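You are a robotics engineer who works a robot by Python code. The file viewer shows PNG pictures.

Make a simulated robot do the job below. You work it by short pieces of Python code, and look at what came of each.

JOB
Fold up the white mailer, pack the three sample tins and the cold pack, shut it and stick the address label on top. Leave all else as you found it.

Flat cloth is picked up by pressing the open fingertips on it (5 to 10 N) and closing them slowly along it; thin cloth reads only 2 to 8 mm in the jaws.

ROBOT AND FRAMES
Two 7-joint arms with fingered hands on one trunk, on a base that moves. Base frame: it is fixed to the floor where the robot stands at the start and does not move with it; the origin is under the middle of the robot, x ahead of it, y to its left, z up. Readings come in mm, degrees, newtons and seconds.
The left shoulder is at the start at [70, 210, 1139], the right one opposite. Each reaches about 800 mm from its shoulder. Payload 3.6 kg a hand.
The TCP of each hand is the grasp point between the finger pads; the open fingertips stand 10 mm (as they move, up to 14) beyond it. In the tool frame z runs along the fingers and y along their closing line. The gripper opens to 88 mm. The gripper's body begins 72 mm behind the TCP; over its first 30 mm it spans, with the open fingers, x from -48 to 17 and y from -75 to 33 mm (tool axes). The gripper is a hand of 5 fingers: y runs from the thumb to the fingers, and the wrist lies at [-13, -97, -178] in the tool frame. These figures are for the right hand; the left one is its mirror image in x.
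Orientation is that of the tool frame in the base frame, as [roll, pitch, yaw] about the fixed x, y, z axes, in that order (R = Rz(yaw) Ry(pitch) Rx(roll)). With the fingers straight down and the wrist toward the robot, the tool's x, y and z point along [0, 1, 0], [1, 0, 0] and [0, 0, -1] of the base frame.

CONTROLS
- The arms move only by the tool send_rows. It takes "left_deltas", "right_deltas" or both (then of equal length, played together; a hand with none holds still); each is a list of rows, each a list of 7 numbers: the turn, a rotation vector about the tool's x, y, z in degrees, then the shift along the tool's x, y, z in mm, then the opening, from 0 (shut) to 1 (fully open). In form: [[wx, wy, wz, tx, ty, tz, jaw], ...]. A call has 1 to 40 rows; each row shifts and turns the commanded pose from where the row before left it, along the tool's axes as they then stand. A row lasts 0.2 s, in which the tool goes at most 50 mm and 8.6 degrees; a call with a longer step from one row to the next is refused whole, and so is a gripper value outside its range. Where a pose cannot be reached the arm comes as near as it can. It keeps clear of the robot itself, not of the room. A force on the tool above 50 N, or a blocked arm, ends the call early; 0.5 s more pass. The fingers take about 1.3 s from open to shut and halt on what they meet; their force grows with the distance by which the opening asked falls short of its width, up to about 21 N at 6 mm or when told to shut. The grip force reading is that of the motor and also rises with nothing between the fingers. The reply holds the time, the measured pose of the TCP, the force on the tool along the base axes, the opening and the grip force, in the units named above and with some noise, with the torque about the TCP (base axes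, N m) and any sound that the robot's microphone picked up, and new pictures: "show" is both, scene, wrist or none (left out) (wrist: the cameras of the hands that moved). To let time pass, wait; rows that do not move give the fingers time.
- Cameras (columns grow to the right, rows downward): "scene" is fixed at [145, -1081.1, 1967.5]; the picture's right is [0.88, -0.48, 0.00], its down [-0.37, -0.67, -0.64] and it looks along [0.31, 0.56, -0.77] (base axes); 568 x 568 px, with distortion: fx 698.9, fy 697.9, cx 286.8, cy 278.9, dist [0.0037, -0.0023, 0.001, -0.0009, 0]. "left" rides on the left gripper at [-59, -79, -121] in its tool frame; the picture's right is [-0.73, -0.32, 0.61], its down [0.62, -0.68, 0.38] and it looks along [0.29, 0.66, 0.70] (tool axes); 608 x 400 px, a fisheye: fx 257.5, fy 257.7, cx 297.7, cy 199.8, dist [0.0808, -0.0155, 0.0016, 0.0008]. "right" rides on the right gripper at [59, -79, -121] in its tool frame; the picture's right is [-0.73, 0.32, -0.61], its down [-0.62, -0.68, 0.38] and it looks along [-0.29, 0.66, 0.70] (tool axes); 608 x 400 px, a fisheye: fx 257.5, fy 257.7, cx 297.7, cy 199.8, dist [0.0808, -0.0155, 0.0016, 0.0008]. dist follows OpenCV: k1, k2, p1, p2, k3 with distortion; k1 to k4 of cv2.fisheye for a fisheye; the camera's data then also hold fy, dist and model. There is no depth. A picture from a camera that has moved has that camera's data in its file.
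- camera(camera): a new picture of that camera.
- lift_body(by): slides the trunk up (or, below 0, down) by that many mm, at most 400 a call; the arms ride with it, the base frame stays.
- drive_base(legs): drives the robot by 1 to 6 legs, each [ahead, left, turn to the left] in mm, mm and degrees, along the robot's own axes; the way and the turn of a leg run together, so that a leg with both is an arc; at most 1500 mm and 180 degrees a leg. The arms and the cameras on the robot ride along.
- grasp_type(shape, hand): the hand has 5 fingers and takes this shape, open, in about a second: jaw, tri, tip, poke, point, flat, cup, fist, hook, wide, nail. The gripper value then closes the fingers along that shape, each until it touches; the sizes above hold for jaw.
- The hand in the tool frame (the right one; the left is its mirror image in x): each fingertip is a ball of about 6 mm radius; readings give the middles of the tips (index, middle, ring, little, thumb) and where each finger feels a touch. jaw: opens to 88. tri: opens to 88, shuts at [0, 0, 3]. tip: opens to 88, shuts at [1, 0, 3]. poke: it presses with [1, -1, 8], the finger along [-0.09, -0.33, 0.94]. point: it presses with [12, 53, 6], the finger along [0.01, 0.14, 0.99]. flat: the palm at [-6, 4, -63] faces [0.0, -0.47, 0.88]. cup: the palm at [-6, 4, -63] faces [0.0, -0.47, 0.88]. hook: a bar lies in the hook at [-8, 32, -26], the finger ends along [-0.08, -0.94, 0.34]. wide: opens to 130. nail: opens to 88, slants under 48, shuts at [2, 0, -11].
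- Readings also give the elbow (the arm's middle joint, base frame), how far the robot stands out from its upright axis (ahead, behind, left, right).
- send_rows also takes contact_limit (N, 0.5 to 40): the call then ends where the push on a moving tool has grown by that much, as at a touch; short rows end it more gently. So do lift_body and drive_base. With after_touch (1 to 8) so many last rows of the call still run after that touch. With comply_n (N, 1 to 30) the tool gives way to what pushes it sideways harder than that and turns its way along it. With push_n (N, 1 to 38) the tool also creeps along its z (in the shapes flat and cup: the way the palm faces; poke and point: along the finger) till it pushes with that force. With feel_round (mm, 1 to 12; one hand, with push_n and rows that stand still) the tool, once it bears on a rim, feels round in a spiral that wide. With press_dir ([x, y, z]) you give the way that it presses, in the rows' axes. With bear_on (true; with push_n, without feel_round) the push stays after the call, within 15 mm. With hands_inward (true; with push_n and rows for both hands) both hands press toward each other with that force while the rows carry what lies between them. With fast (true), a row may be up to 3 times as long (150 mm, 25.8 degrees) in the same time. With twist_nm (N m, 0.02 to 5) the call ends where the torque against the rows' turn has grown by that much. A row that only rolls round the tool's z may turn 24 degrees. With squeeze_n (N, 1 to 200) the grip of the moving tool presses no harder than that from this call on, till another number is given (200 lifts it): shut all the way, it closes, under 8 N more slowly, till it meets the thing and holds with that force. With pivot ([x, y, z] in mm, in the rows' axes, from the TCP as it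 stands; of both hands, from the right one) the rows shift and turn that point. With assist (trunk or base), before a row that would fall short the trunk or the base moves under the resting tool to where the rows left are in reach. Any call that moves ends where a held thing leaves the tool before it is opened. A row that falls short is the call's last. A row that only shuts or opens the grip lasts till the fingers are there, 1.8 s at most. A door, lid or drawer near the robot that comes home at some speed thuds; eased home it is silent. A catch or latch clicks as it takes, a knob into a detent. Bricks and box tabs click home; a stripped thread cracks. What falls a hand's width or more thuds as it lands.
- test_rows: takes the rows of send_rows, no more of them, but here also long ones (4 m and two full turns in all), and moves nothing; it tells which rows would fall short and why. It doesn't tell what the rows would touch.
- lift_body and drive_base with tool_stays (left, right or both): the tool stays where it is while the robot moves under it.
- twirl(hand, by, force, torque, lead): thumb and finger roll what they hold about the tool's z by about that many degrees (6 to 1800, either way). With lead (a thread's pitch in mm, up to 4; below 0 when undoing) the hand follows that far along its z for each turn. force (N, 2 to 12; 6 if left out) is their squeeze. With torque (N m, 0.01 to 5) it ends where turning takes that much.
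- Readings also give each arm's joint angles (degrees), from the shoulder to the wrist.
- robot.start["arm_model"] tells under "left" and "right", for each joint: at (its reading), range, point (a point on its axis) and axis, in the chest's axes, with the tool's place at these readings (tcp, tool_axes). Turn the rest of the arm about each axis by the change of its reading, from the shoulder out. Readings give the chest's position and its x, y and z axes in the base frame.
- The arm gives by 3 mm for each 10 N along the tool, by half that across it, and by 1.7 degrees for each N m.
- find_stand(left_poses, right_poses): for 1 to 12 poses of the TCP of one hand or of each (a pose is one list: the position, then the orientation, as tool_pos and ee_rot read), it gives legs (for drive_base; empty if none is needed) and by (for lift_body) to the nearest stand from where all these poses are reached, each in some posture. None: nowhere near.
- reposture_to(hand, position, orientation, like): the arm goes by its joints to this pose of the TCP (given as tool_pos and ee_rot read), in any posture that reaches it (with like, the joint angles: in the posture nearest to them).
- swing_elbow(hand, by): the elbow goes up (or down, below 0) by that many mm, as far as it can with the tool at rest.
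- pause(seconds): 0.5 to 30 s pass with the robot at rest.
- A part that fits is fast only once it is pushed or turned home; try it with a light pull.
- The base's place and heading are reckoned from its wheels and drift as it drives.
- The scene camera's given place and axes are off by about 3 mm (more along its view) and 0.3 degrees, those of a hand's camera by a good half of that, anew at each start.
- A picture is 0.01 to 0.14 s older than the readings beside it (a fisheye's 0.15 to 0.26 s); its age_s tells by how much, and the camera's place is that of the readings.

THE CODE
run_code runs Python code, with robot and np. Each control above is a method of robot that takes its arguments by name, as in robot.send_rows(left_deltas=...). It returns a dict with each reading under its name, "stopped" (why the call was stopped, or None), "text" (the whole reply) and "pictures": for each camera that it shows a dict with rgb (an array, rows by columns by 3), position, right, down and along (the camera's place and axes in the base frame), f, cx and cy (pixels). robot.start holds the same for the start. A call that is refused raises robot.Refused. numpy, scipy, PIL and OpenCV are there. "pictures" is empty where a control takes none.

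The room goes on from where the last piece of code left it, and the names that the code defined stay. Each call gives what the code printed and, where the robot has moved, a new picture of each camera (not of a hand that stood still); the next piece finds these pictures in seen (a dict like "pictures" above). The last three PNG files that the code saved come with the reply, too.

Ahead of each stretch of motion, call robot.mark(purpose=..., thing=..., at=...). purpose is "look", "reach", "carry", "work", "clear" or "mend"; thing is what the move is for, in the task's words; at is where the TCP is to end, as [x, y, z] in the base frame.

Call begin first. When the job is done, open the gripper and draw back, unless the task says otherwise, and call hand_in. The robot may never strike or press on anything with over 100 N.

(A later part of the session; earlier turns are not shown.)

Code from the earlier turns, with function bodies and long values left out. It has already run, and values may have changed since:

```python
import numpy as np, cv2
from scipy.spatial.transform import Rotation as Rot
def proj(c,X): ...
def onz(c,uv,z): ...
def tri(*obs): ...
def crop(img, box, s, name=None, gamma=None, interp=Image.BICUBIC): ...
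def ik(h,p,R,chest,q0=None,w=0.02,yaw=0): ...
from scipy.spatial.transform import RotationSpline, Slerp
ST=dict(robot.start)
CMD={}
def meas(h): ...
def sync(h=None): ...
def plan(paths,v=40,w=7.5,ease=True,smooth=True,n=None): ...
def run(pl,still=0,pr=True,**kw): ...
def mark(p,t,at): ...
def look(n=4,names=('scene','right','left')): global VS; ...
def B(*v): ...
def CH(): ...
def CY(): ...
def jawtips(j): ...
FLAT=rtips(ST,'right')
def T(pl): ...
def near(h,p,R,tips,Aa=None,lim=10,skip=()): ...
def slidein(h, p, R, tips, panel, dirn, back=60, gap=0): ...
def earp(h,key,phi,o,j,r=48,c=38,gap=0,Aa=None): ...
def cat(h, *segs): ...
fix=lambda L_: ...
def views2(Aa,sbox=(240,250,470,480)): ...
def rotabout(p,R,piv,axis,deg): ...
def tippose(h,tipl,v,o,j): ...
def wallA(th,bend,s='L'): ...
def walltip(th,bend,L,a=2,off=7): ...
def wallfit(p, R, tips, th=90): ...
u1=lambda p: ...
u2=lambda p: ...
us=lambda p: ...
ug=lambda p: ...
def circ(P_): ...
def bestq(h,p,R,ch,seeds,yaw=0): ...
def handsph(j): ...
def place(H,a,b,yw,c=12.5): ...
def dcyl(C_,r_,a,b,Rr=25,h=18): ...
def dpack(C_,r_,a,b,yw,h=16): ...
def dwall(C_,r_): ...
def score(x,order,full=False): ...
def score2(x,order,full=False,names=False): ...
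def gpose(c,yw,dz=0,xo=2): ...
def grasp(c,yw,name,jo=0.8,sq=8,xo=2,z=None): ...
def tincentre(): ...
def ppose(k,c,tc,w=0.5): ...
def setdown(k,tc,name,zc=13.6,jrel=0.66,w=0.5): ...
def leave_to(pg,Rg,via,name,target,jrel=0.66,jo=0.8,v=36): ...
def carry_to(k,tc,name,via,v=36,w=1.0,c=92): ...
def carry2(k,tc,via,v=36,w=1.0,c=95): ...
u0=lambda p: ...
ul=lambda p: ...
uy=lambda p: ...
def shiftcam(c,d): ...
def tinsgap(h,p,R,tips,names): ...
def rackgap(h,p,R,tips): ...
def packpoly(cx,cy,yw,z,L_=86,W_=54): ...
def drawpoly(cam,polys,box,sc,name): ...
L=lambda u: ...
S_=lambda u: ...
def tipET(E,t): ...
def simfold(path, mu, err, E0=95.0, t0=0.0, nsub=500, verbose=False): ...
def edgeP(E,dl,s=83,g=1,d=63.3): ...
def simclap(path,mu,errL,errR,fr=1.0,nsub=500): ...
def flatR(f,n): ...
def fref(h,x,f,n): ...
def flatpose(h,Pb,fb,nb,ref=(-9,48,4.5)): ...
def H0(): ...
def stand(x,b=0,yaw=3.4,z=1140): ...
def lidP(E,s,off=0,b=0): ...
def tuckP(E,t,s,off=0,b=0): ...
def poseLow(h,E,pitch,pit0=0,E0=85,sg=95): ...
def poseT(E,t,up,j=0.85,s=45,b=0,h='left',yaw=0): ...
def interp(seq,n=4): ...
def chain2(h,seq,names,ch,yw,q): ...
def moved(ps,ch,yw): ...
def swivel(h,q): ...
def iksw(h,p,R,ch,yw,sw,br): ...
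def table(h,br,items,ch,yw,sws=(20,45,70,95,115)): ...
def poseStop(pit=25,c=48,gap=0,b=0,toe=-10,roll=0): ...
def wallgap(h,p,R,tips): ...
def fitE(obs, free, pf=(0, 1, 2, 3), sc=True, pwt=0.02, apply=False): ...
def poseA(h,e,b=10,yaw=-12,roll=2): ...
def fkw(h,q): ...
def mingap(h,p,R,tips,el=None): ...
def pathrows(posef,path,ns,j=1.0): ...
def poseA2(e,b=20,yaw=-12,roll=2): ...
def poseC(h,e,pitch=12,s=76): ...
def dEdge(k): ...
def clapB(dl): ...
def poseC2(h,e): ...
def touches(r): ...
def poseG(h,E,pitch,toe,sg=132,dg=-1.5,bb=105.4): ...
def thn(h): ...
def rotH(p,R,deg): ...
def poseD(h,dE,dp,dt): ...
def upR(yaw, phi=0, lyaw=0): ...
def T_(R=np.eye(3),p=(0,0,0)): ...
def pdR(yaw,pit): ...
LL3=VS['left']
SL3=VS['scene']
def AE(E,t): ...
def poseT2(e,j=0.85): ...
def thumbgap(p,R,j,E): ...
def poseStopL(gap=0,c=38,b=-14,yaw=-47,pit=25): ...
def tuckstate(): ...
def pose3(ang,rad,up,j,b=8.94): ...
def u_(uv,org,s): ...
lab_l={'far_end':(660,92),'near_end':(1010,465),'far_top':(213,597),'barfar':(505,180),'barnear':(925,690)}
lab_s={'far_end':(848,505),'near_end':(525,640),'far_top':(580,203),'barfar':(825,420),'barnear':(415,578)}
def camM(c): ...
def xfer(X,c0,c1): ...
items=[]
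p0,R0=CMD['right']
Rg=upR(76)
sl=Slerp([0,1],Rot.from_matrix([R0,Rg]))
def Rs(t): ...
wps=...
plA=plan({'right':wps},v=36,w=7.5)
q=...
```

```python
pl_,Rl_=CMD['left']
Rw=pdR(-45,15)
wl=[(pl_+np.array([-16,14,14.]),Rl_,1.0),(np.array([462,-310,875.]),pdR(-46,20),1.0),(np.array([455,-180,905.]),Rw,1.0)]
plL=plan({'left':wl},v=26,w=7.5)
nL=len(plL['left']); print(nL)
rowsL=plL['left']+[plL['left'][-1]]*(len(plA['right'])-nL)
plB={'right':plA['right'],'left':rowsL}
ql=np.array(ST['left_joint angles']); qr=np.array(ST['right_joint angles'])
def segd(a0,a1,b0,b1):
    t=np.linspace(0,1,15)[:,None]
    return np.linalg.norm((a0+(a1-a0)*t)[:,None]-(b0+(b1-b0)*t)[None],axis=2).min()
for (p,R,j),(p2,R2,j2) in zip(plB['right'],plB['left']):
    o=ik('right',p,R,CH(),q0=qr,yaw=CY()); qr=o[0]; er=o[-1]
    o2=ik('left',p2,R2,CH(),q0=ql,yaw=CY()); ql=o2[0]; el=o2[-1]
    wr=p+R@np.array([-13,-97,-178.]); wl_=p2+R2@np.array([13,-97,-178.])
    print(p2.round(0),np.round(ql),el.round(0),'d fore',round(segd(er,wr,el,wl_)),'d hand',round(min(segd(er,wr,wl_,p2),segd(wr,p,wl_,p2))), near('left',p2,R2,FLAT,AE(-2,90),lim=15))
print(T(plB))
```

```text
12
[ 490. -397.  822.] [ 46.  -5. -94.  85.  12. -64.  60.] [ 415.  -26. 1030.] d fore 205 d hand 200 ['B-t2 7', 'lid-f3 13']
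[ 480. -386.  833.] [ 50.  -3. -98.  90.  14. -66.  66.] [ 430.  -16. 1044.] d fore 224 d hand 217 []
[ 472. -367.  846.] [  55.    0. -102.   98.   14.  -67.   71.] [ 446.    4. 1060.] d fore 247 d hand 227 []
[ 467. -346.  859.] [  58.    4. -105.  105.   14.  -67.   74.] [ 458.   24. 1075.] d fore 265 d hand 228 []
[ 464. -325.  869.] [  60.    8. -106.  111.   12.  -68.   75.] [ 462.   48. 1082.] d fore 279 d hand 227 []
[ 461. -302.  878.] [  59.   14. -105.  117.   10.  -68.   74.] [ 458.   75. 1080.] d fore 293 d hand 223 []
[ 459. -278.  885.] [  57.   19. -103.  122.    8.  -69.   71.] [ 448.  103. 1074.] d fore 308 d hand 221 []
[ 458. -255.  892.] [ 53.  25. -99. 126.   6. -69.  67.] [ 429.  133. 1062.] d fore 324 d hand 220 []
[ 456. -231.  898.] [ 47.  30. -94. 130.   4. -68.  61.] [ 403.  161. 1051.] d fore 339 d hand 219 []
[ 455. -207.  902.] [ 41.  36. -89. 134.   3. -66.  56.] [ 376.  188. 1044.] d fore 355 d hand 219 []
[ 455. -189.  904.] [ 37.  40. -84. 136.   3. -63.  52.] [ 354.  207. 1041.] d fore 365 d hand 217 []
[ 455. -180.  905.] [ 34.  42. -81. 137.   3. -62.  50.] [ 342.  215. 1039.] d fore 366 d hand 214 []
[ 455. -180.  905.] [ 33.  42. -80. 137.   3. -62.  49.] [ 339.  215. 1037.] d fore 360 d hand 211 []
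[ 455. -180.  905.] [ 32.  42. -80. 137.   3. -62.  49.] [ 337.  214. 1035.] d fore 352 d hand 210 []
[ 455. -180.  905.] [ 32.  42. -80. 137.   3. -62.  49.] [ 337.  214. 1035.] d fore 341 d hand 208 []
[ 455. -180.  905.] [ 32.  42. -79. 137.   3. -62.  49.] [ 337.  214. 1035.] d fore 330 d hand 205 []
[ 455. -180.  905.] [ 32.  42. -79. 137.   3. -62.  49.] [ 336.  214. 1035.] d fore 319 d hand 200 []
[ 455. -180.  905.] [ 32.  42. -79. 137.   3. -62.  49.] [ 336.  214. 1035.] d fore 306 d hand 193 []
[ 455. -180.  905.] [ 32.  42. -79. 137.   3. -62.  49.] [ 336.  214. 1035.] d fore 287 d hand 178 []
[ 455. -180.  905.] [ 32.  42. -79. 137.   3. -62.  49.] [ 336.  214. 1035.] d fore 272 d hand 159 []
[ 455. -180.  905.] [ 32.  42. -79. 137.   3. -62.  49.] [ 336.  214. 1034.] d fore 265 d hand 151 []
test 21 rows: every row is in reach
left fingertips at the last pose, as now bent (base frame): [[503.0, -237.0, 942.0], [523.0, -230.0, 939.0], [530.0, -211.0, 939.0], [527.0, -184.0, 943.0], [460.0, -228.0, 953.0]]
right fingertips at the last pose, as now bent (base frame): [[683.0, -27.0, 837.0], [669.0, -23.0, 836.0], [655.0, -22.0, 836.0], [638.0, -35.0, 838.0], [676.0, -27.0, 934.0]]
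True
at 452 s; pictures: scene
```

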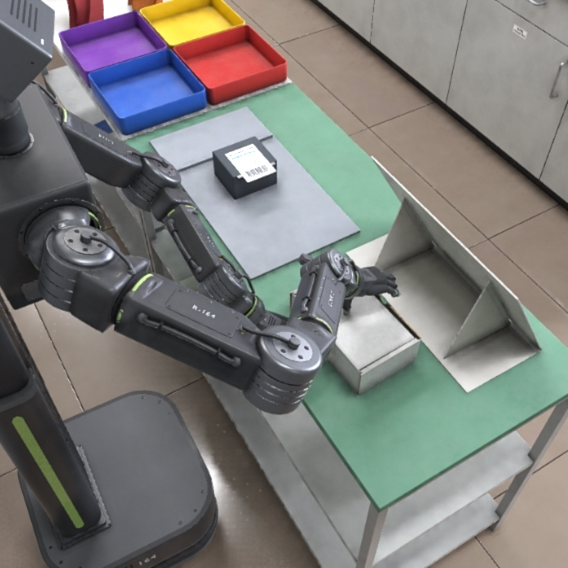

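```python
Rw=pdR(-42,15)
wl=[(pl_+np.array([-18,12,12.]),Rl_,1.0),(np.array([462,-300,850.]),pdR(-46,20),1.0),(np.array([462,-95,858.]),Rw,1.0)]
plB=plan({'left':wl},n=17)
rowsL=plB['left']+[plB['left'][-1]]*(len(plA['right'])-len(plB['left']))
plB={'right':plA['right'],'left':rowsL}
for p2,R2,j2 in rowsL[:8]: print(p2.round(0),near('left',p2,R2,FLAT,AE(-2,90),lim=15))
print(len(rowsL),np.round(ik('left',*rowsL[-1][:2],CH(),q0=ql,yaw=CY())[0]))
ok=T(plB)
if ok:
    mark('reach','address label',plB['right'][-1][0])
    r=run(plB)
    print(r.get('heard'))
    look(4)
    crop(VS['scene']['rgb'],(180,110,460,410),3,'s.png')
    crop(VS['right']['rgb'],(0,0,608,400),2,'r.png')
    crop(VS['left']['rgb'],(0,0,608,400),2,'l.png')
```

```text
[ 490. -398.  822.] ['B-t2 7', 'lid-f3 14']
[ 479. -390.  829.] []
[ 472. -372.  837.] []
[ 467. -352.  842.] []
[ 464. -331.  846.] []
[ 462. -310.  849.] []
[ 462. -289.  851.] []
[ 462. -268.  852.] []
21 [ 20.  57. -72. 133.  -1. -44.  50.]
test 21 rows: every row is in reach
left fingertips at the last pose, as now bent (base frame): [[513.0, -150.0, 894.0], [532.0, -142.0, 891.0], [539.0, -123.0, 891.0], [534.0, -96.0, 895.0], [470.0, -144.0, 905.0]]
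right fingertips at the last pose, as now bent (base frame): [[683.0, -27.0, 837.0], [669.0, -23.0, 836.0], [655.0, -22.0, 836.0], [638.0, -35.0, 838.0], [676.0, -27.0, 934.0]]
t 459.2 stopped: None ["left joints allow a turn about the tool's z of: [60.0, -40.0]", "right joints allow a turn about the tool's z of: [50.0, -50.0]"]
  l [464.6, -93.8, 855.9] [166.8, 0.4, 47.8] F [0.4, -0.4, 0.9] T [0.01, -0.01, -0.02] op 0.0 0.1 q [ 39.  58. -93. 133.  -8. -43.  65.]
  r [676.2, -24.8, 886.0] [-89.8, -1.0, -14.2] F [0.1, -0.9, -0.6] T [-0.01, 0.01, -0.03] op 36.3 0.1 q [ 47.   9. -71.  66.  79. -35. 138.]
   err right [ 4.2  3.2 -0. ] 1.0 deg
   err left [ 2.6  1.2 -2.1] 0.5 deg
None
at 459 s; pictures: scene, right, left, s.png, r.png, l.png
```

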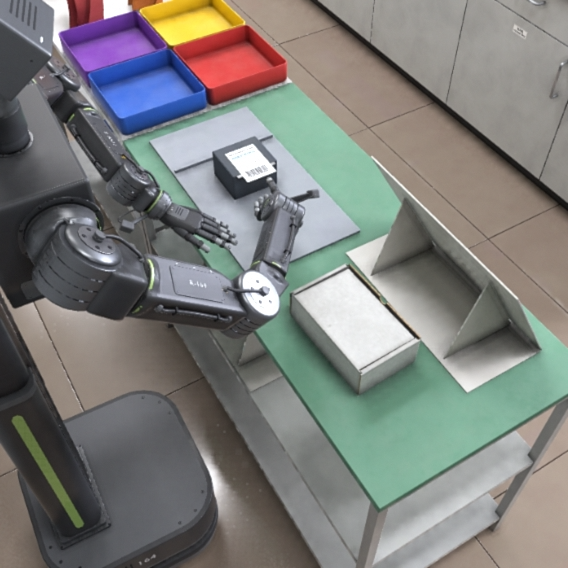

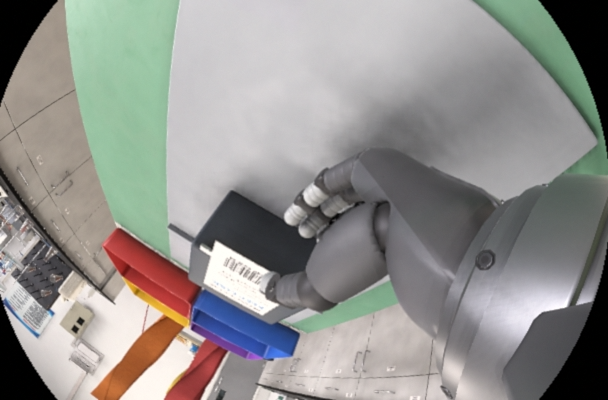

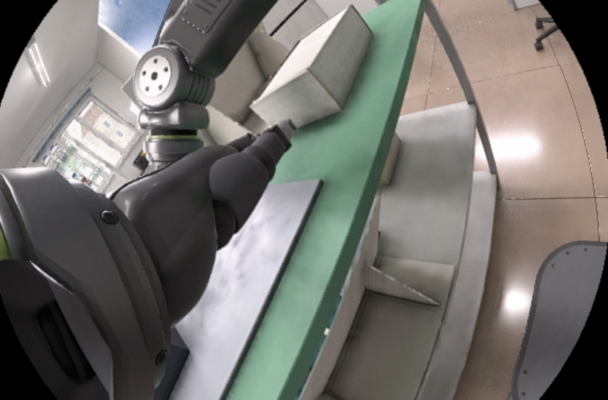

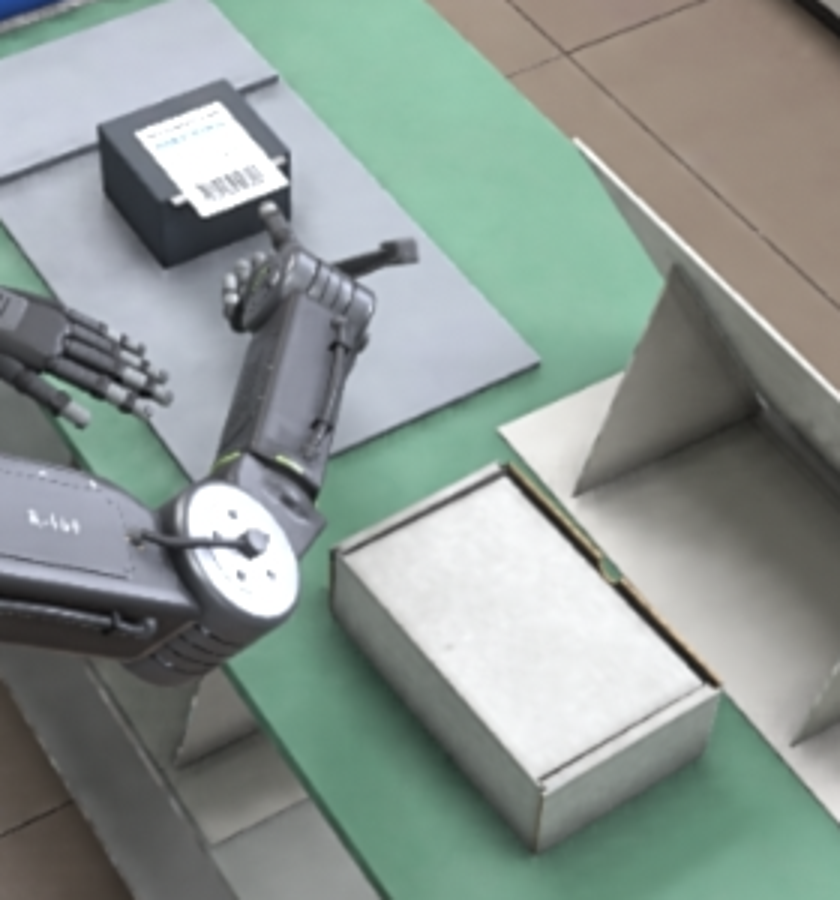

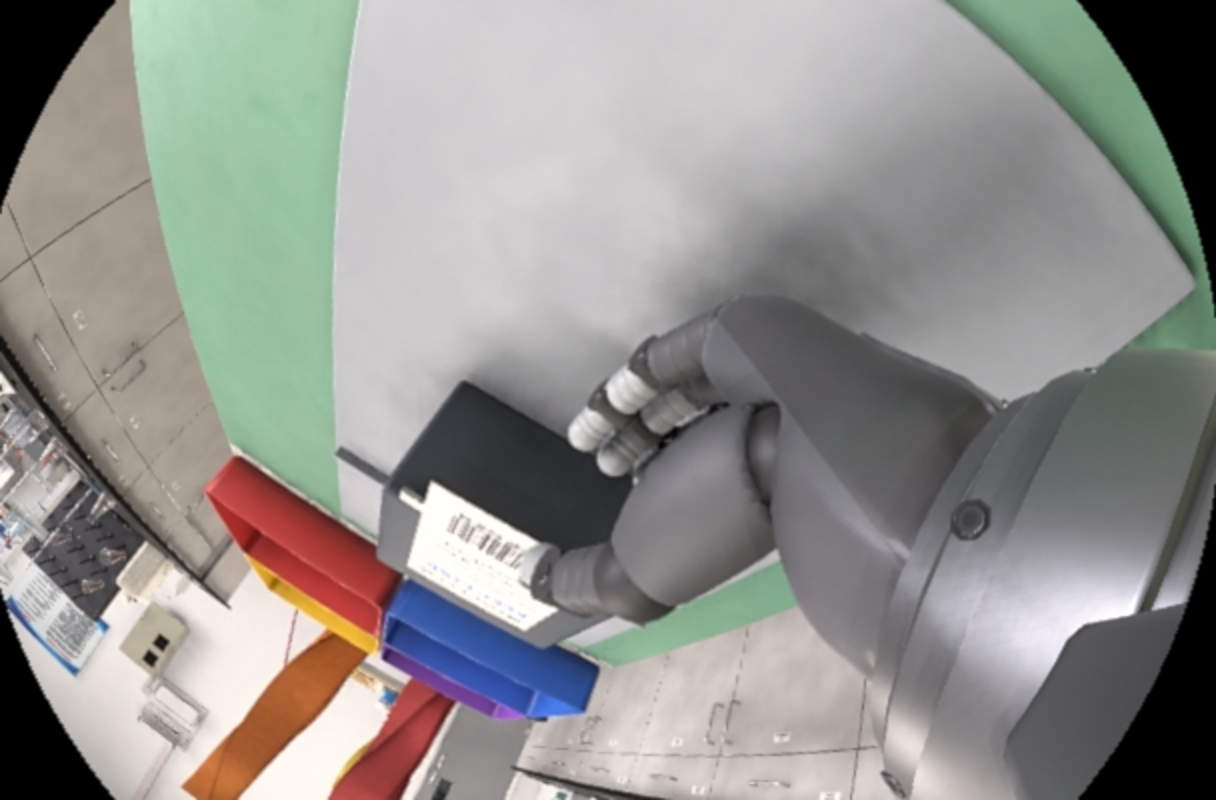

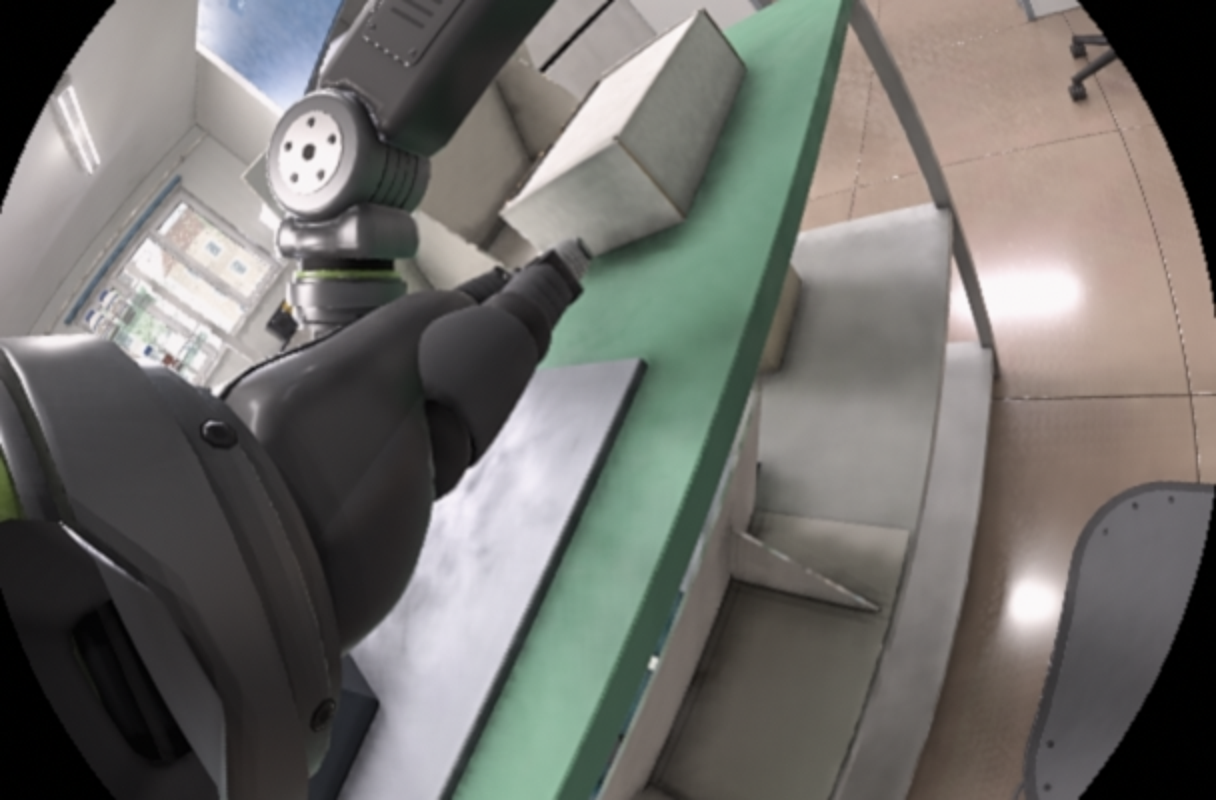

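```python
look(6)
RLB=VS['right']; SLB=VS['scene']
crop(RLB['rgb'],(180,185,330,335),7,'r.png')
crop(SLB['rgb'],(200,125,290,205),11,'s.png')
print(RLB['position'],SLB['position'],ST['robot x, y, heading'],ST['right_elbow'],swivel('right',np.array(ST['right_joint angles'])))
```

```text
[ 702.36 -153.05  966.28] [  150.56 -1072.15  1961.68] [124.7, -179.6, -0.2] [427.1, -410.3, 1038.6] 56.77545888513204
at 459 s; pictures: r.png, s.png
```

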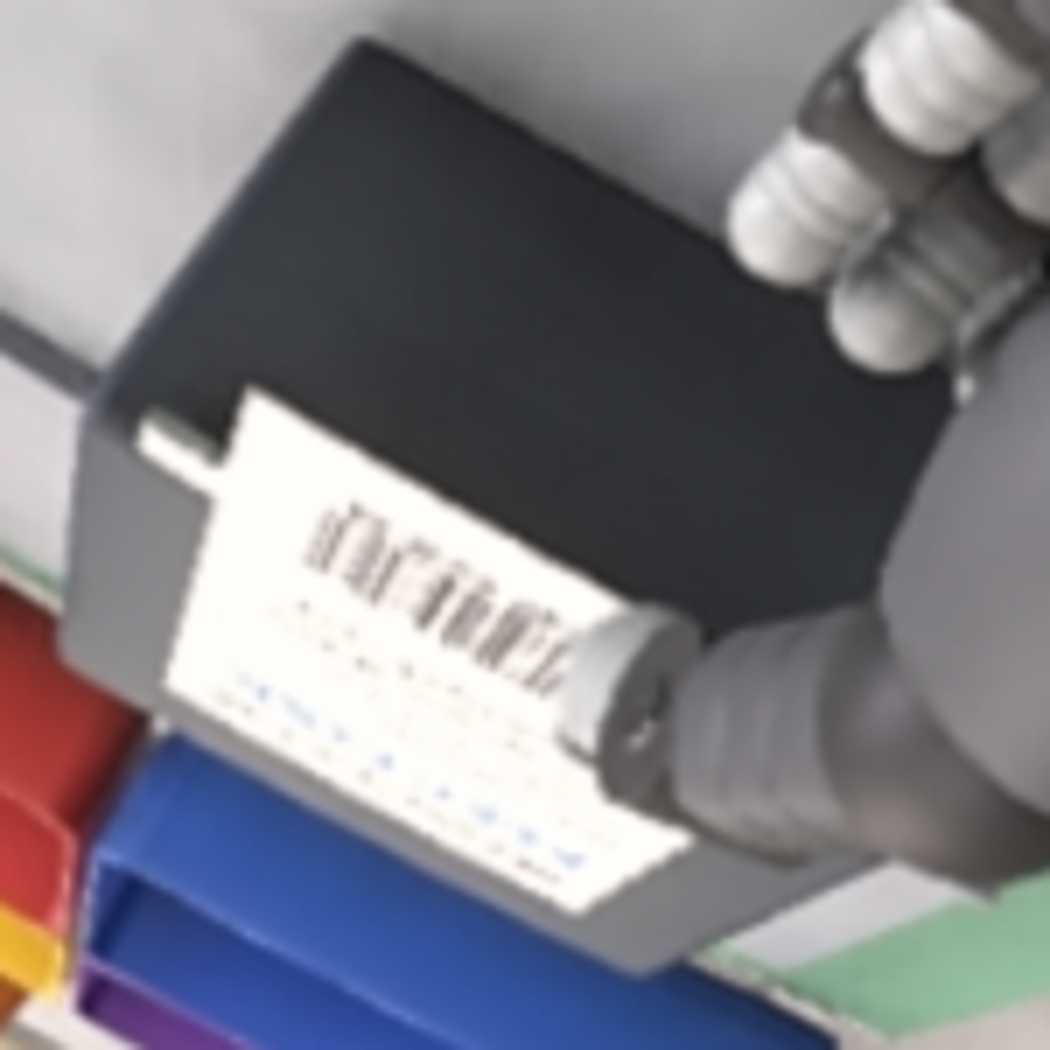

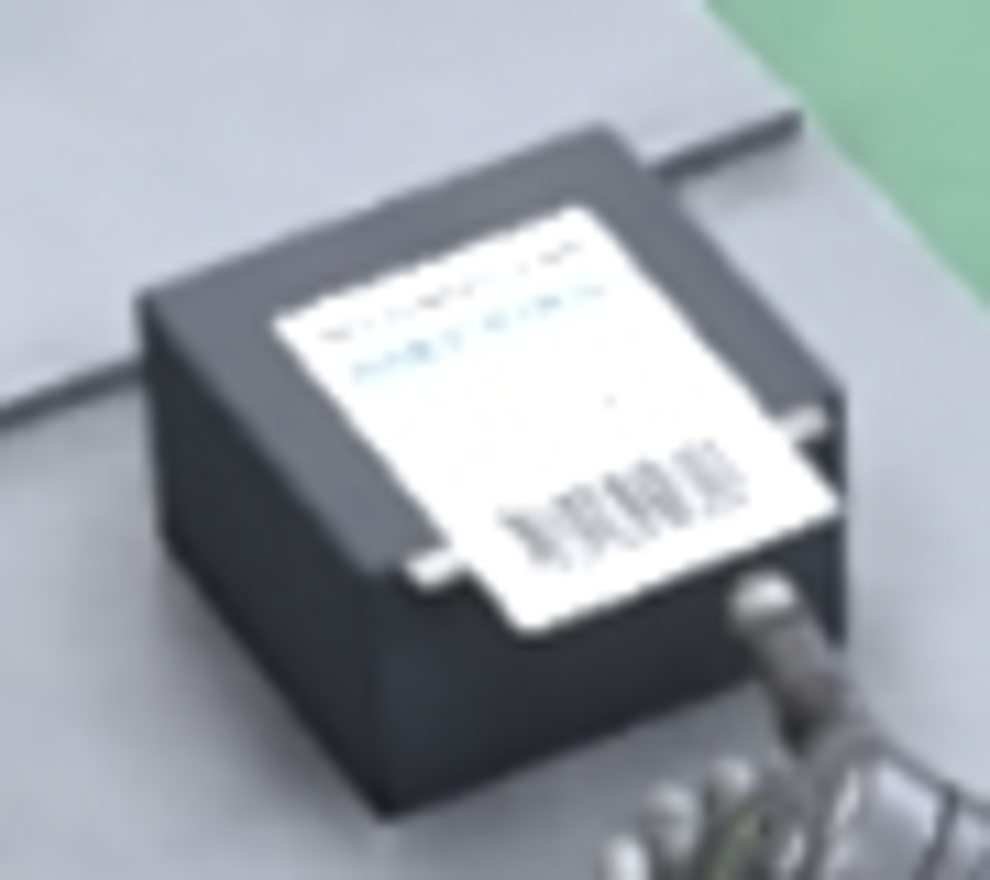

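```python
def shiftcam(c,c0,c1):
    d=dict(c); M=camM(c1)@camM(c0).T
    d['position']=xfer(c['position'],c0,c1)
    for k in ('right','down','along'): d[k]=M@np.array(c[k])
    return d
LL3n=shiftcam(LL3,SL3,SLB)
lab_r={'far_end':(247,385),'far_top':(163,688),'near_top':(578,915),'barfar':(140,440),'dbot_far':(362,35)}
lab_s.update({'near_top':(272,322),'dbot_far':(845,640),'far_end':(845,505)})
lab_l.update({'barfar':(500,182)})
for k in lab_r:
    ob=[(RLB,u_(lab_r[k],(180,185),7)),(SLB,u_(lab_s[k],(200,125),11))]
    print(k,'R+S',tri(*ob))
    if k in lab_l:
        print('   R+L',tri(ob[0],(LL3n,u_(lab_l[k],(235,270),7))),' all',tri(*ob,(LL3n,u_(lab_l[k],(235,270),7))))
    for z in (880,883,886): print('      z',z,onz(RLB,ob[0][1],z),onz(SLB,ob[1][1],z))
pm,Rm=meas('right')
tp=[pm+Rm@np.array(t) for t in ST['right_fingertips']]
for t in (tp[0],tp[1],tp[4]):
    print(t,(np.array(proj(RLB,t)).ravel()-[180,185]+0.5)*7-0.5,(np.array(proj(SLB,t)).ravel()-[200,125]+0.5)*11-0.5)
```

```text
far_end R+S (array([719.55,  19.42, 887.7 ]), [0.3, 0.3])
   R+L (array([718.69,  18.67, 887.47]), [1.3, 1.3])  all (array([718.81,  18.74, 887.65]), [1.1, 0.4, 1.5])
      z 880 [721.54  36.84 880.  ] [723.29  26.99 880.  ]
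      z 883 [720.87  30.24 883.  ] [721.7   23.95 883.  ]
      z 886 [720.2   23.64 886.  ] [720.11  20.9  886.  ]
far_top R+S (array([715.85, 134.56, 888.  ]), [0.5, 0.5])
   R+L (array([715.3 , 130.49, 888.81]), [0.9, 0.9])  all (array([715.15, 131.66, 888.79]), [1.0, 1.3, 1.4])
      z 880 [717.7  165.05 880.  ] [719.54 143.2  880.  ]
      z 883 [717.16 153.99 883.  ] [717.96 139.83 883.  ]
      z 886 [716.63 142.93 886.  ] [716.39 136.46 886.  ]
near_top R+S (array([640.7 , 132.62, 887.14]), [1.1, 1.1])
      z 880 [635.31 161.67 880.  ] [642.89 139.46 880.  ]
      z 883 [637.64 150.73 883.  ] [641.53 136.1  883.  ]
      z 886 [639.97 139.79 886.  ] [640.16 132.74 886.  ]
barfar R+S (array([728.36,  44.11, 889.17]), [0.7, 0.7])
   R+L (array([728.64,  46.82, 888.02]), [0.8, 0.8])  all (array([728.66,  46.42, 887.7 ]), [1.1, 0.9, 0.8])
      z 880 [732.28  68.8  880.  ] [732.48  53.16 880.  ]
      z 883 [731.24  61.09 883.  ] [730.86  50.04 883.  ]
      z 886 [730.2   53.37 886.  ] [729.25  46.92 886.  ]
dbot_far R+S (array([736.91,  53.22, 816.94]), [1.4, 1.4])
      z 880 [722.96 -32.74 880.  ] [703.31 -10.24 880.  ]
      z 883 [722.24 -36.93 883.  ] [701.78 -13.19 883.  ]
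      z 886 [721.52 -41.11 886.  ] [700.24 -16.13 886.  ]
[682.24 -23.04 861.9 ] [812.63 195.83] [786.47 774.34]
[668.73 -19.73 862.16] [917.71 287.67] [721.48 785.42]
[675.92 -23.37 909.9 ] [672.75 669.19] [755.07 611.96]
at 459 s; pictures: none, as the robot has not moved
```

```python
sync('right')
pg=np.array([680.3,26.0,887.0]); Rg=upR(76)
plG=plan({'right':[(pg,Rg,0.28)]},n=5)
for p,R,j in plG['right']: print(p.round(1),round(j,2))
plG['right']=plG['right']+[(pg,Rg,0.28)]
mark('reach','address label',pg)
r=run(plG,contact_limit=4)
touches(r)
look(3)
crop(VS['right']['rgb'],(180,150,380,350),5,'r.png')
crop(VS['scene']['rgb'],(200,125,300,215),10,'s.png')
```

```text
[676.7 -18.5 886.1] 0.38
[677.7  -5.8 886.4] 0.36
[678.8   6.9 886.6] 0.32
[679.8  19.6 886.9] 0.3
[680.3  26.  887. ] 0.28
t 461.8 stopped: None ["right joints allow a turn about the tool's z of: [30.0, -50.0]"]
  l [464.5, -93.7, 855.8] [166.8, 0.4, 47.8] F [-0.1, 0.2, 0.0] T [0.01, 0.01, -0.02] op 0.0 0.1 q [ 39.  58. -93. 132.  -8. -43.  65.]
  r [679.7, 22.0, 885.9] [-89.7, 0.2, -14.1] F [-0.2, 0.3, 0.5] T [0.01, 0.01, -0.01] op 25.3 0.1 q [ 49.   0. -72.  57.  81. -34. 137.]
   err right [-0.6 -4.  -1.1] 0.4 deg
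left []
right []
at 462 s; pictures: scene, right, r.png, s.png
```

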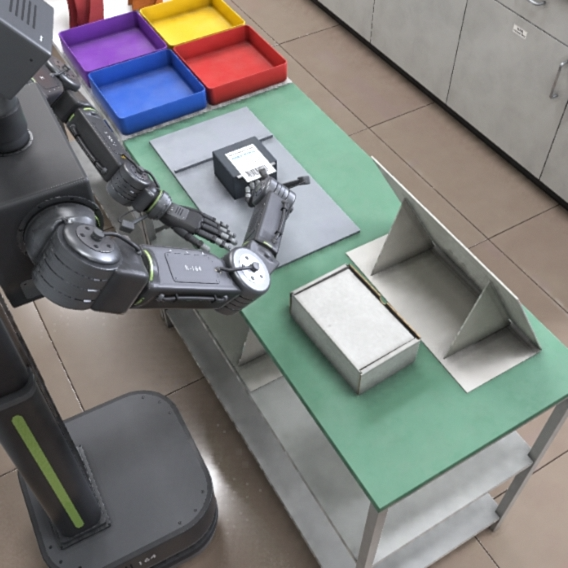

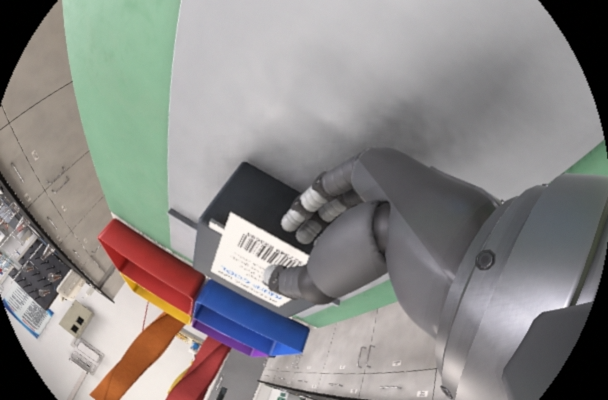

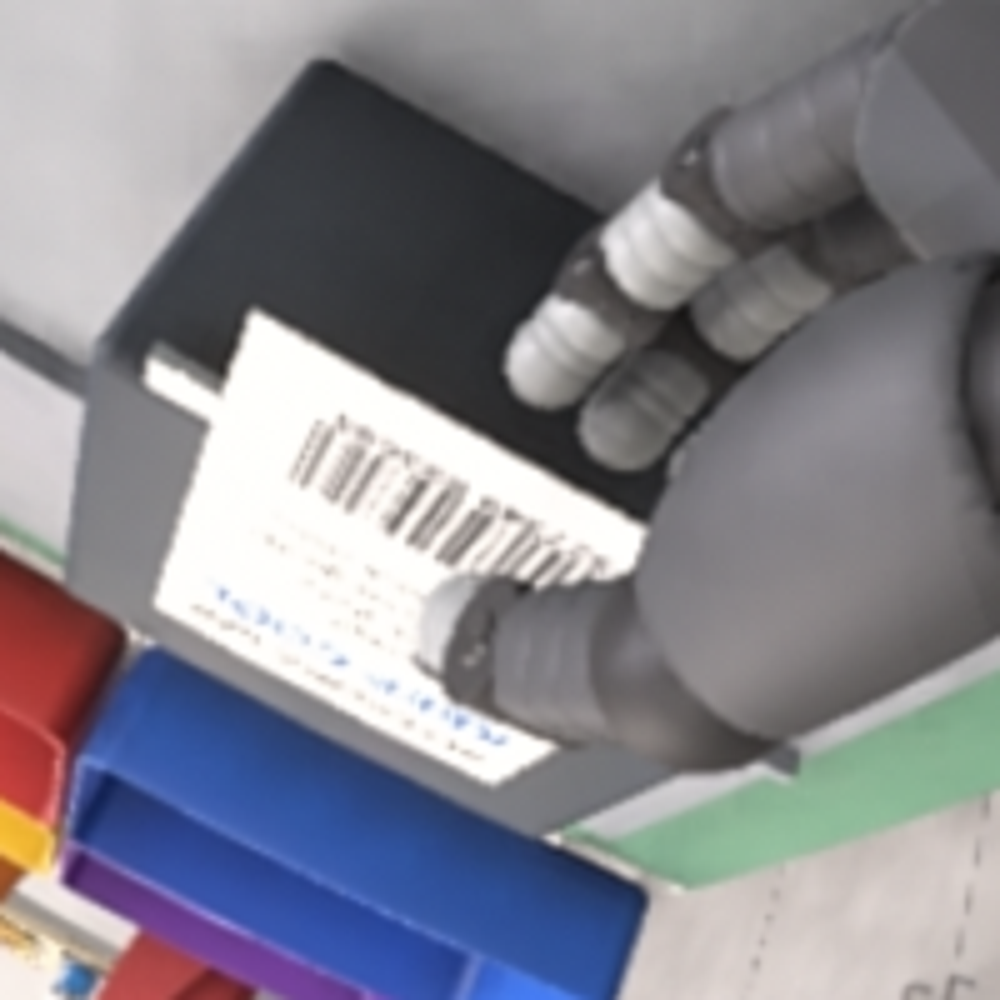

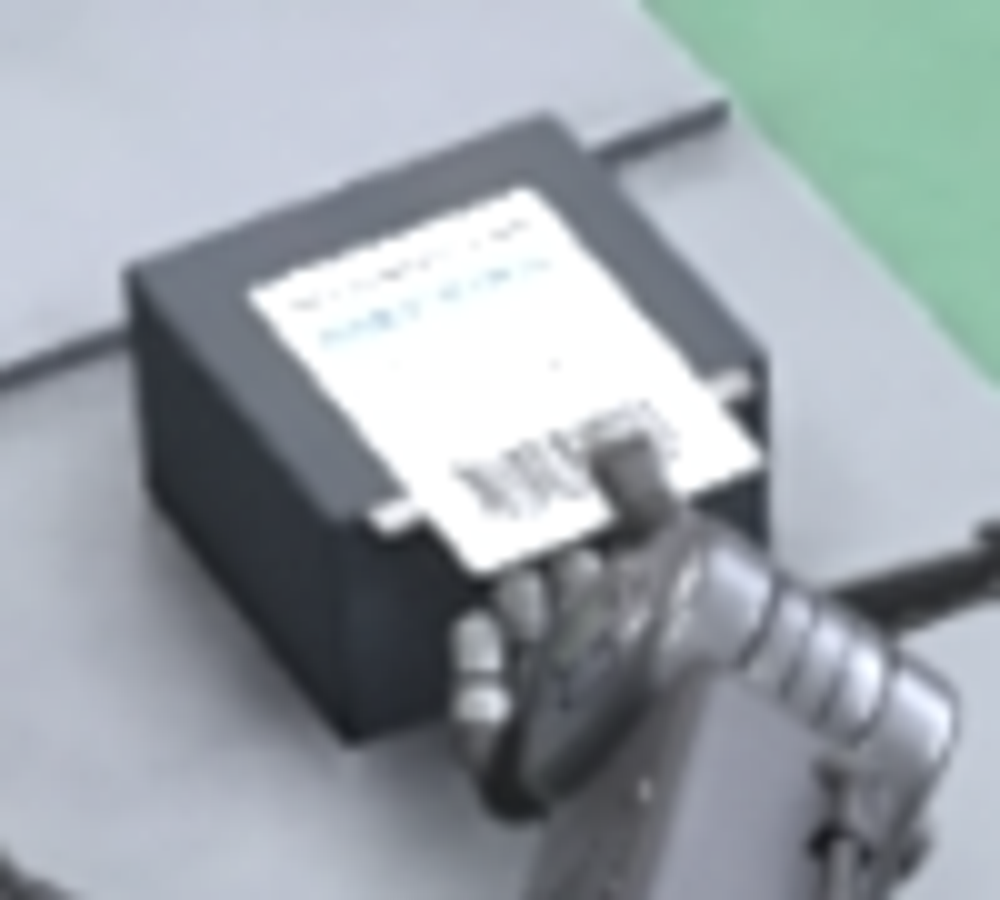

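```python
RLC=VS['right']
lab_r2={'far_end':(250,307),'far_top':(153,606),'near_top':(497,787),'barfar':(145,372),'dbot_far':(322,57)}
pm,Rm=meas('right')
for k in lab_r2:
    o1=(RLB,u_(lab_r[k],(180,185),7)); o2=(RLC,u_(lab_r2[k],(180,150),5))
    ob=[o1,o2]+([(LL3n,u_(lab_l[k],(235,270),7))] if k in lab_l else [])
    print(k,tri(o1,o2),tri(*ob),'z887',onz(RLC,o2[1],887),'z885',onz(RLC,o2[1],885))
print('edge pt',onz(RLC,u_((645,522),(180,150),5),887))
print([np.round(pm+Rm@np.array(t),1) for t in ST['right_fingertips']])
print(ST['right_elbow'],ST['chest position'],ST['chest axes'],ST['text'][-700:])
```

```text
far_end (array([720.8 ,  26.86, 884.54]), [0.3, 0.3]) (array([719.2 ,  18.93, 888.02]), [0.5, 1.6, 2.0]) z887 [720.63  22.78 887.  ] z885 [720.98  26.09 885.  ]
far_top (array([716.45, 132.7 , 888.73]), [0.3, 0.3]) (array([715.81, 130.78, 888.86]), [0.5, 1.0, 1.4]) z887 [716.98 137.93 887.  ] z885 [717.24 144.14 885.  ]
near_top (array([641.17, 134.7 , 887.27]), [0.2, 0.2]) (array([641.17, 134.7 , 887.27]), [0.2, 0.2]) z887 [641.18 135.12 887.  ] z885 [639.53 141.25 885.  ]
barfar (array([730.72,  54.2 , 885.73]), [0.4, 0.4]) (array([729.13,  46.97, 888.42]), [0.2, 1.3, 1.5]) z887 [730.77  51.73 887.  ] z885 [731.38  55.76 885.  ]
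dbot_far (array([738.76,  58.67, 814.45]), [0.2, 0.2]) (array([738.76,  58.67, 814.45]), [0.2, 0.2]) z887 [723.49 -21.16 887.  ] z885 [723.91 -18.96 885.  ]
edge pt [667.17  20.19 887.  ]
[array([685.9,  24.7, 867. ]), array([671.3,  27.6, 868.3]), array([656.9,  27.5, 866.9]), array([643.2,  20.3, 864.8]), array([679.5,  24. , 904.4])]
[434.0, -363.0, 1054.1] [129.0, -175.5, 1244.6] [[1.0, -0.007, -0.0024], [0.007, 1.0, -0.0012], [0.0025, 0.0012, 1.0]] 5.9]
right_ee_rot: [-89.7, 0.2, -14.1]
right_force: [-0.2, 0.3, 0.5]
right_torque: [0.01, 0.01, -0.01]
right_opening: 25.3
right_finger_force: 0.1
right_shape: jaw
right_fingertips: [[5.4, 18.9, 4.0], [-9.5, 17.7, 3.3], [-23.4, 19.1, -0.3], [-34.9, 21.2, -10.6], [-0.7, -18.5, 2.0]]
right_joint angles: [49.3, 0.3, -71.9, 56.7, 80.8, -34.1, 137.0]
right_elbow: [434.0, -363.0, 1054.1]
right joints allow a turn about the tool's z of: [30.0, -50.0]
trunk travel left (down, up): [-779.0, 161.0]
robot x, y, heading: [124.7, -179.6, -0.2]
stands out: [596.0, 267.0, 520.0, 269.0]
chest position: [129.0, -175.5, 1244.6]
chest axes: [[1.0, -0.007, -0.0024], [0.007, 1.0, -0.0012], [0.0025, 0.0012, 1.0]]
at 462 s; pictures: none, as the robot has not moved
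```

```python
p,R=CMD['right']
pg2=p+np.array([0.3,7.0,0.5])
rows=[(p+(pg2-p)*0.5,R,0.23),(pg2,R,0.17),(pg2,R,0.0),(pg2,R,0.0)]
mark('reach','address label',pg2)
r=run({'right':rows},squeeze_n=12)
touches(r); print(ST['right_fingertips'],ST['right_touch'])
look(3)
crop(VS['right']['rgb'],(180,150,380,350),5,'r.png')
crop(VS['scene']['rgb'],(200,125,300,215),10,'s.png')
```

```text
t 464.1 stopped: None ['left_mean force: [0.04, 0.01, -0.17]', 'right_mean force: [-0.45, 0.64, 0.05]', 'right_touch: [[4.5, 0.0, 4.3], [-9.7, 0.6, 3.3], -, -, [-0.6, 0.0, 1.0]]', "right joints allow a turn about the tool's z of: [30.0, -50.0]"]
  l [464.6, -93.5, 855.8] [166.8, 0.4, 47.8] F [-0.7, 0.2, 0.9] T [0.0, 0.0, 0.0] op 0.0 0.0 q [ 39.  58. -93. 132.  -8. -43.  65.]
  r [680.1, 30.3, 886.9] [-89.7, 0.3, -14.2] F [-0.9, 1.2, 0.2] T [-0.04, 0.0, -0.01] op 0.0 11.9 q [ 50.  -2. -72.  55.  81. -34. 136.]
   err right [-0.5 -2.7 -0.6] 0.5 deg
left []
right [([4.0, 2.0, 61.0], [142.5, 442.2, 10.5]), ([-10.0, 2.0, 60.0], [128.7, 446.0, 9.9]), None, None, ([-1.0, 0.0, 58.0], [136.6, 440.8, 10.5])]
[[4.7, 5.2, 2.6], [-8.5, 4.4, 2.5], [-23.1, -0.6, 0.8], [-35.2, 1.8, -10.3], [0.4, -4.1, 2.0]] [[4.5, 0.0, 4.3], [-9.7, 0.6, 3.3], None, None, [-0.6, 0.0, 1.0]]
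at 464 s; pictures: scene, right, r.png, s.png
```

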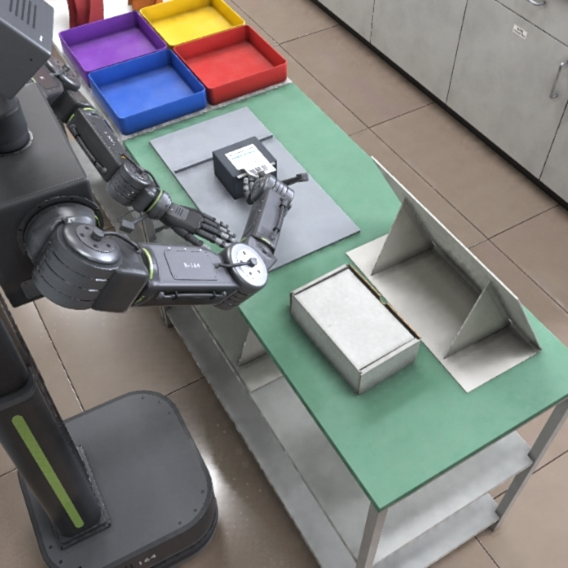

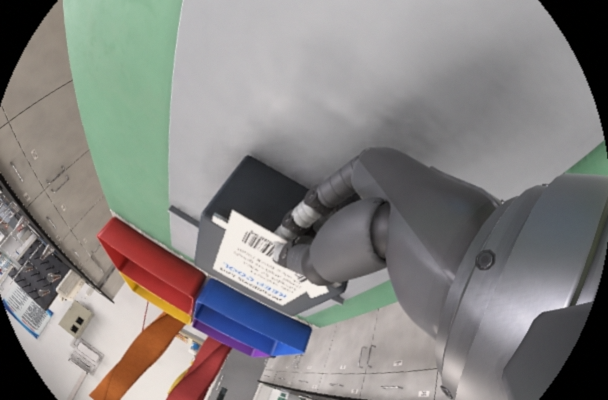

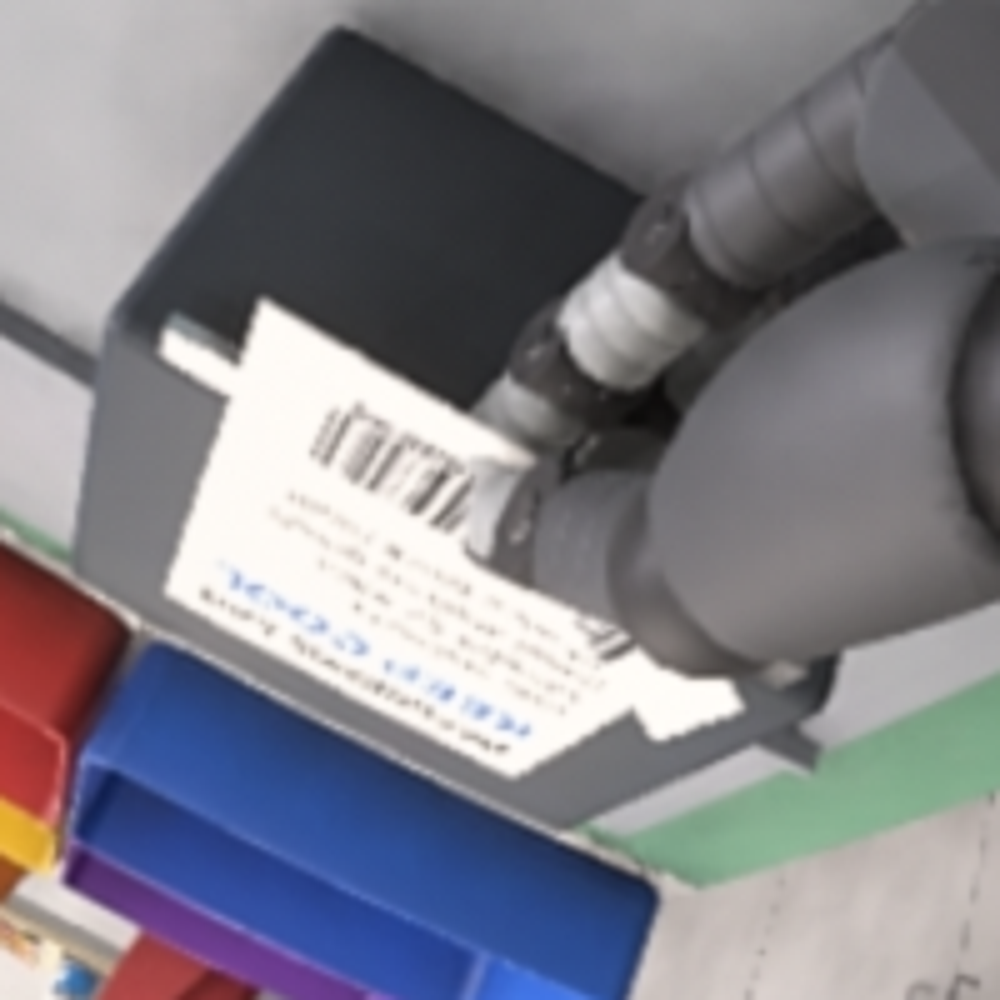

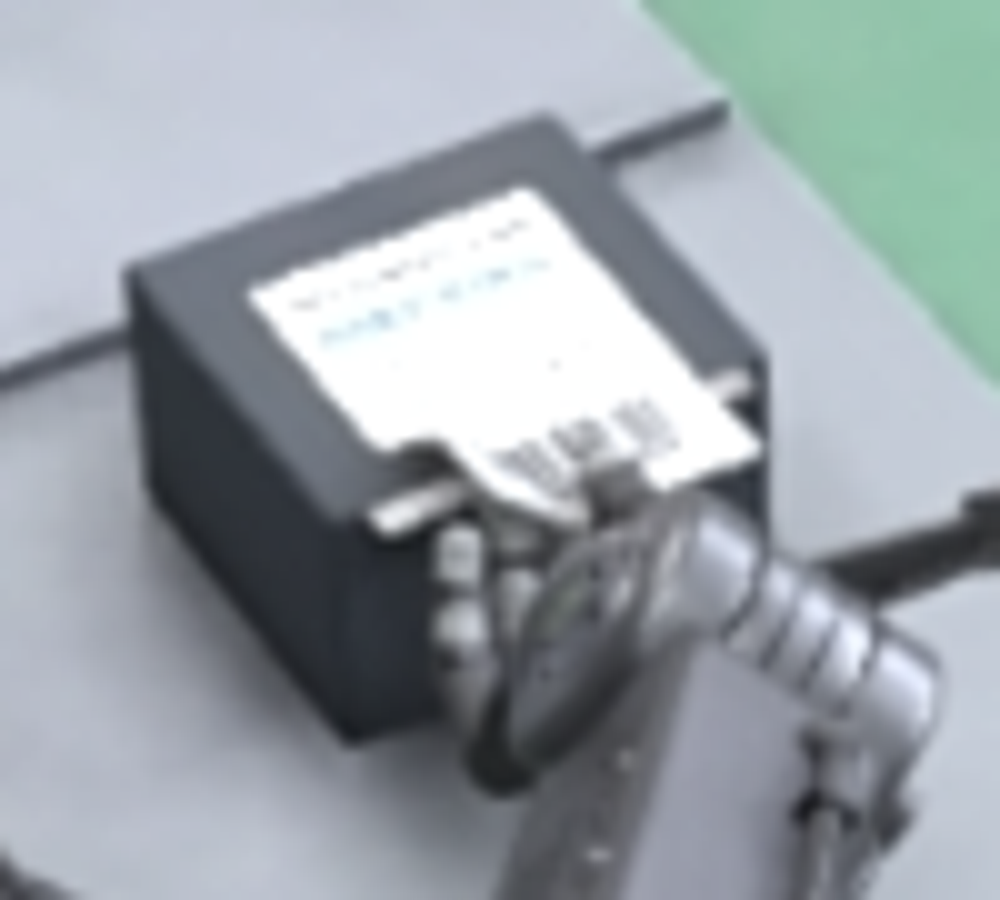

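```python
p,R=CMD['right']
wps=[(p+np.array([0,2,20.]),upR(74,6,2),0.0),(p+np.array([0,12,60.]),upR(74,18,2),0.0)]
plP=plan({'right':wps},n=10)
print(T(plP))
mark('work','address label',wps[-1][0])
r=run(plP,contact_limit=6)
touches(r); print(ST['right_fingertips'],ST['right_touch'],r.get('heard'))
look(3)
crop(VS['right']['rgb'],(150,130,420,400),4,'r.png')
crop(VS['scene']['rgb'],(200,115,310,215),9,'s.png')
```

```text
test 10 rows: every row is in reach
right fingertips at the last pose, as now bent (base frame): [[687.0, 42.0, 942.0], [673.0, 45.0, 941.0], [659.0, 48.0, 946.0], [644.0, 40.0, 946.0], [682.0, 45.0, 951.0]]
True
t 467.2 stopped: None ['right_touch: [[6.5, 0.2, 1.7], [-8.4, 1.1, 3.0], -, -, [-0.2, 0.2, 2.2]]', "right joints allow a turn about the tool's z of: [50.0, -100.0]"]
  l [464.5, -93.6, 855.8] [166.8, 0.4, 47.8] F [1.4, 0.4, -0.1] T [-0.03, 0.0, -0.03] op 0.0 0.1 q [ 39.  58. -93. 133.  -8. -43.  65.]
  r [681.9, 42.9, 949.0] [-107.6, -4.8, -13.6] F [-0.2, 0.8, -0.2] T [-0.02, -0.05, 0.0] op 0.0 11.5 q [ 66.  -4. -83.  62.  69. -51. 165.]
   err right [ 1.3 -2.1  1.5] 0.5 deg
left []
right [([6.0, 1.0, 59.0], [146.4, 451.4, 72.4]), ([-8.0, 2.0, 59.0], [132.7, 457.0, 69.9]), None, None, ([-0.0, 1.0, 59.0], [140.2, 454.0, 71.7])]
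[[5.9, 3.9, 3.2], [-8.5, 4.4, 2.5], [-23.1, -0.6, 0.8], [-36.0, 1.0, -10.3], [0.4, -4.1, 2.0]] [[6.5, 0.2, 1.7], [-8.4, 1.1, 3.0], None, None, [-0.2, 0.2, 2.2]] None
at 467 s; pictures: scene, right, r.png, s.png
```

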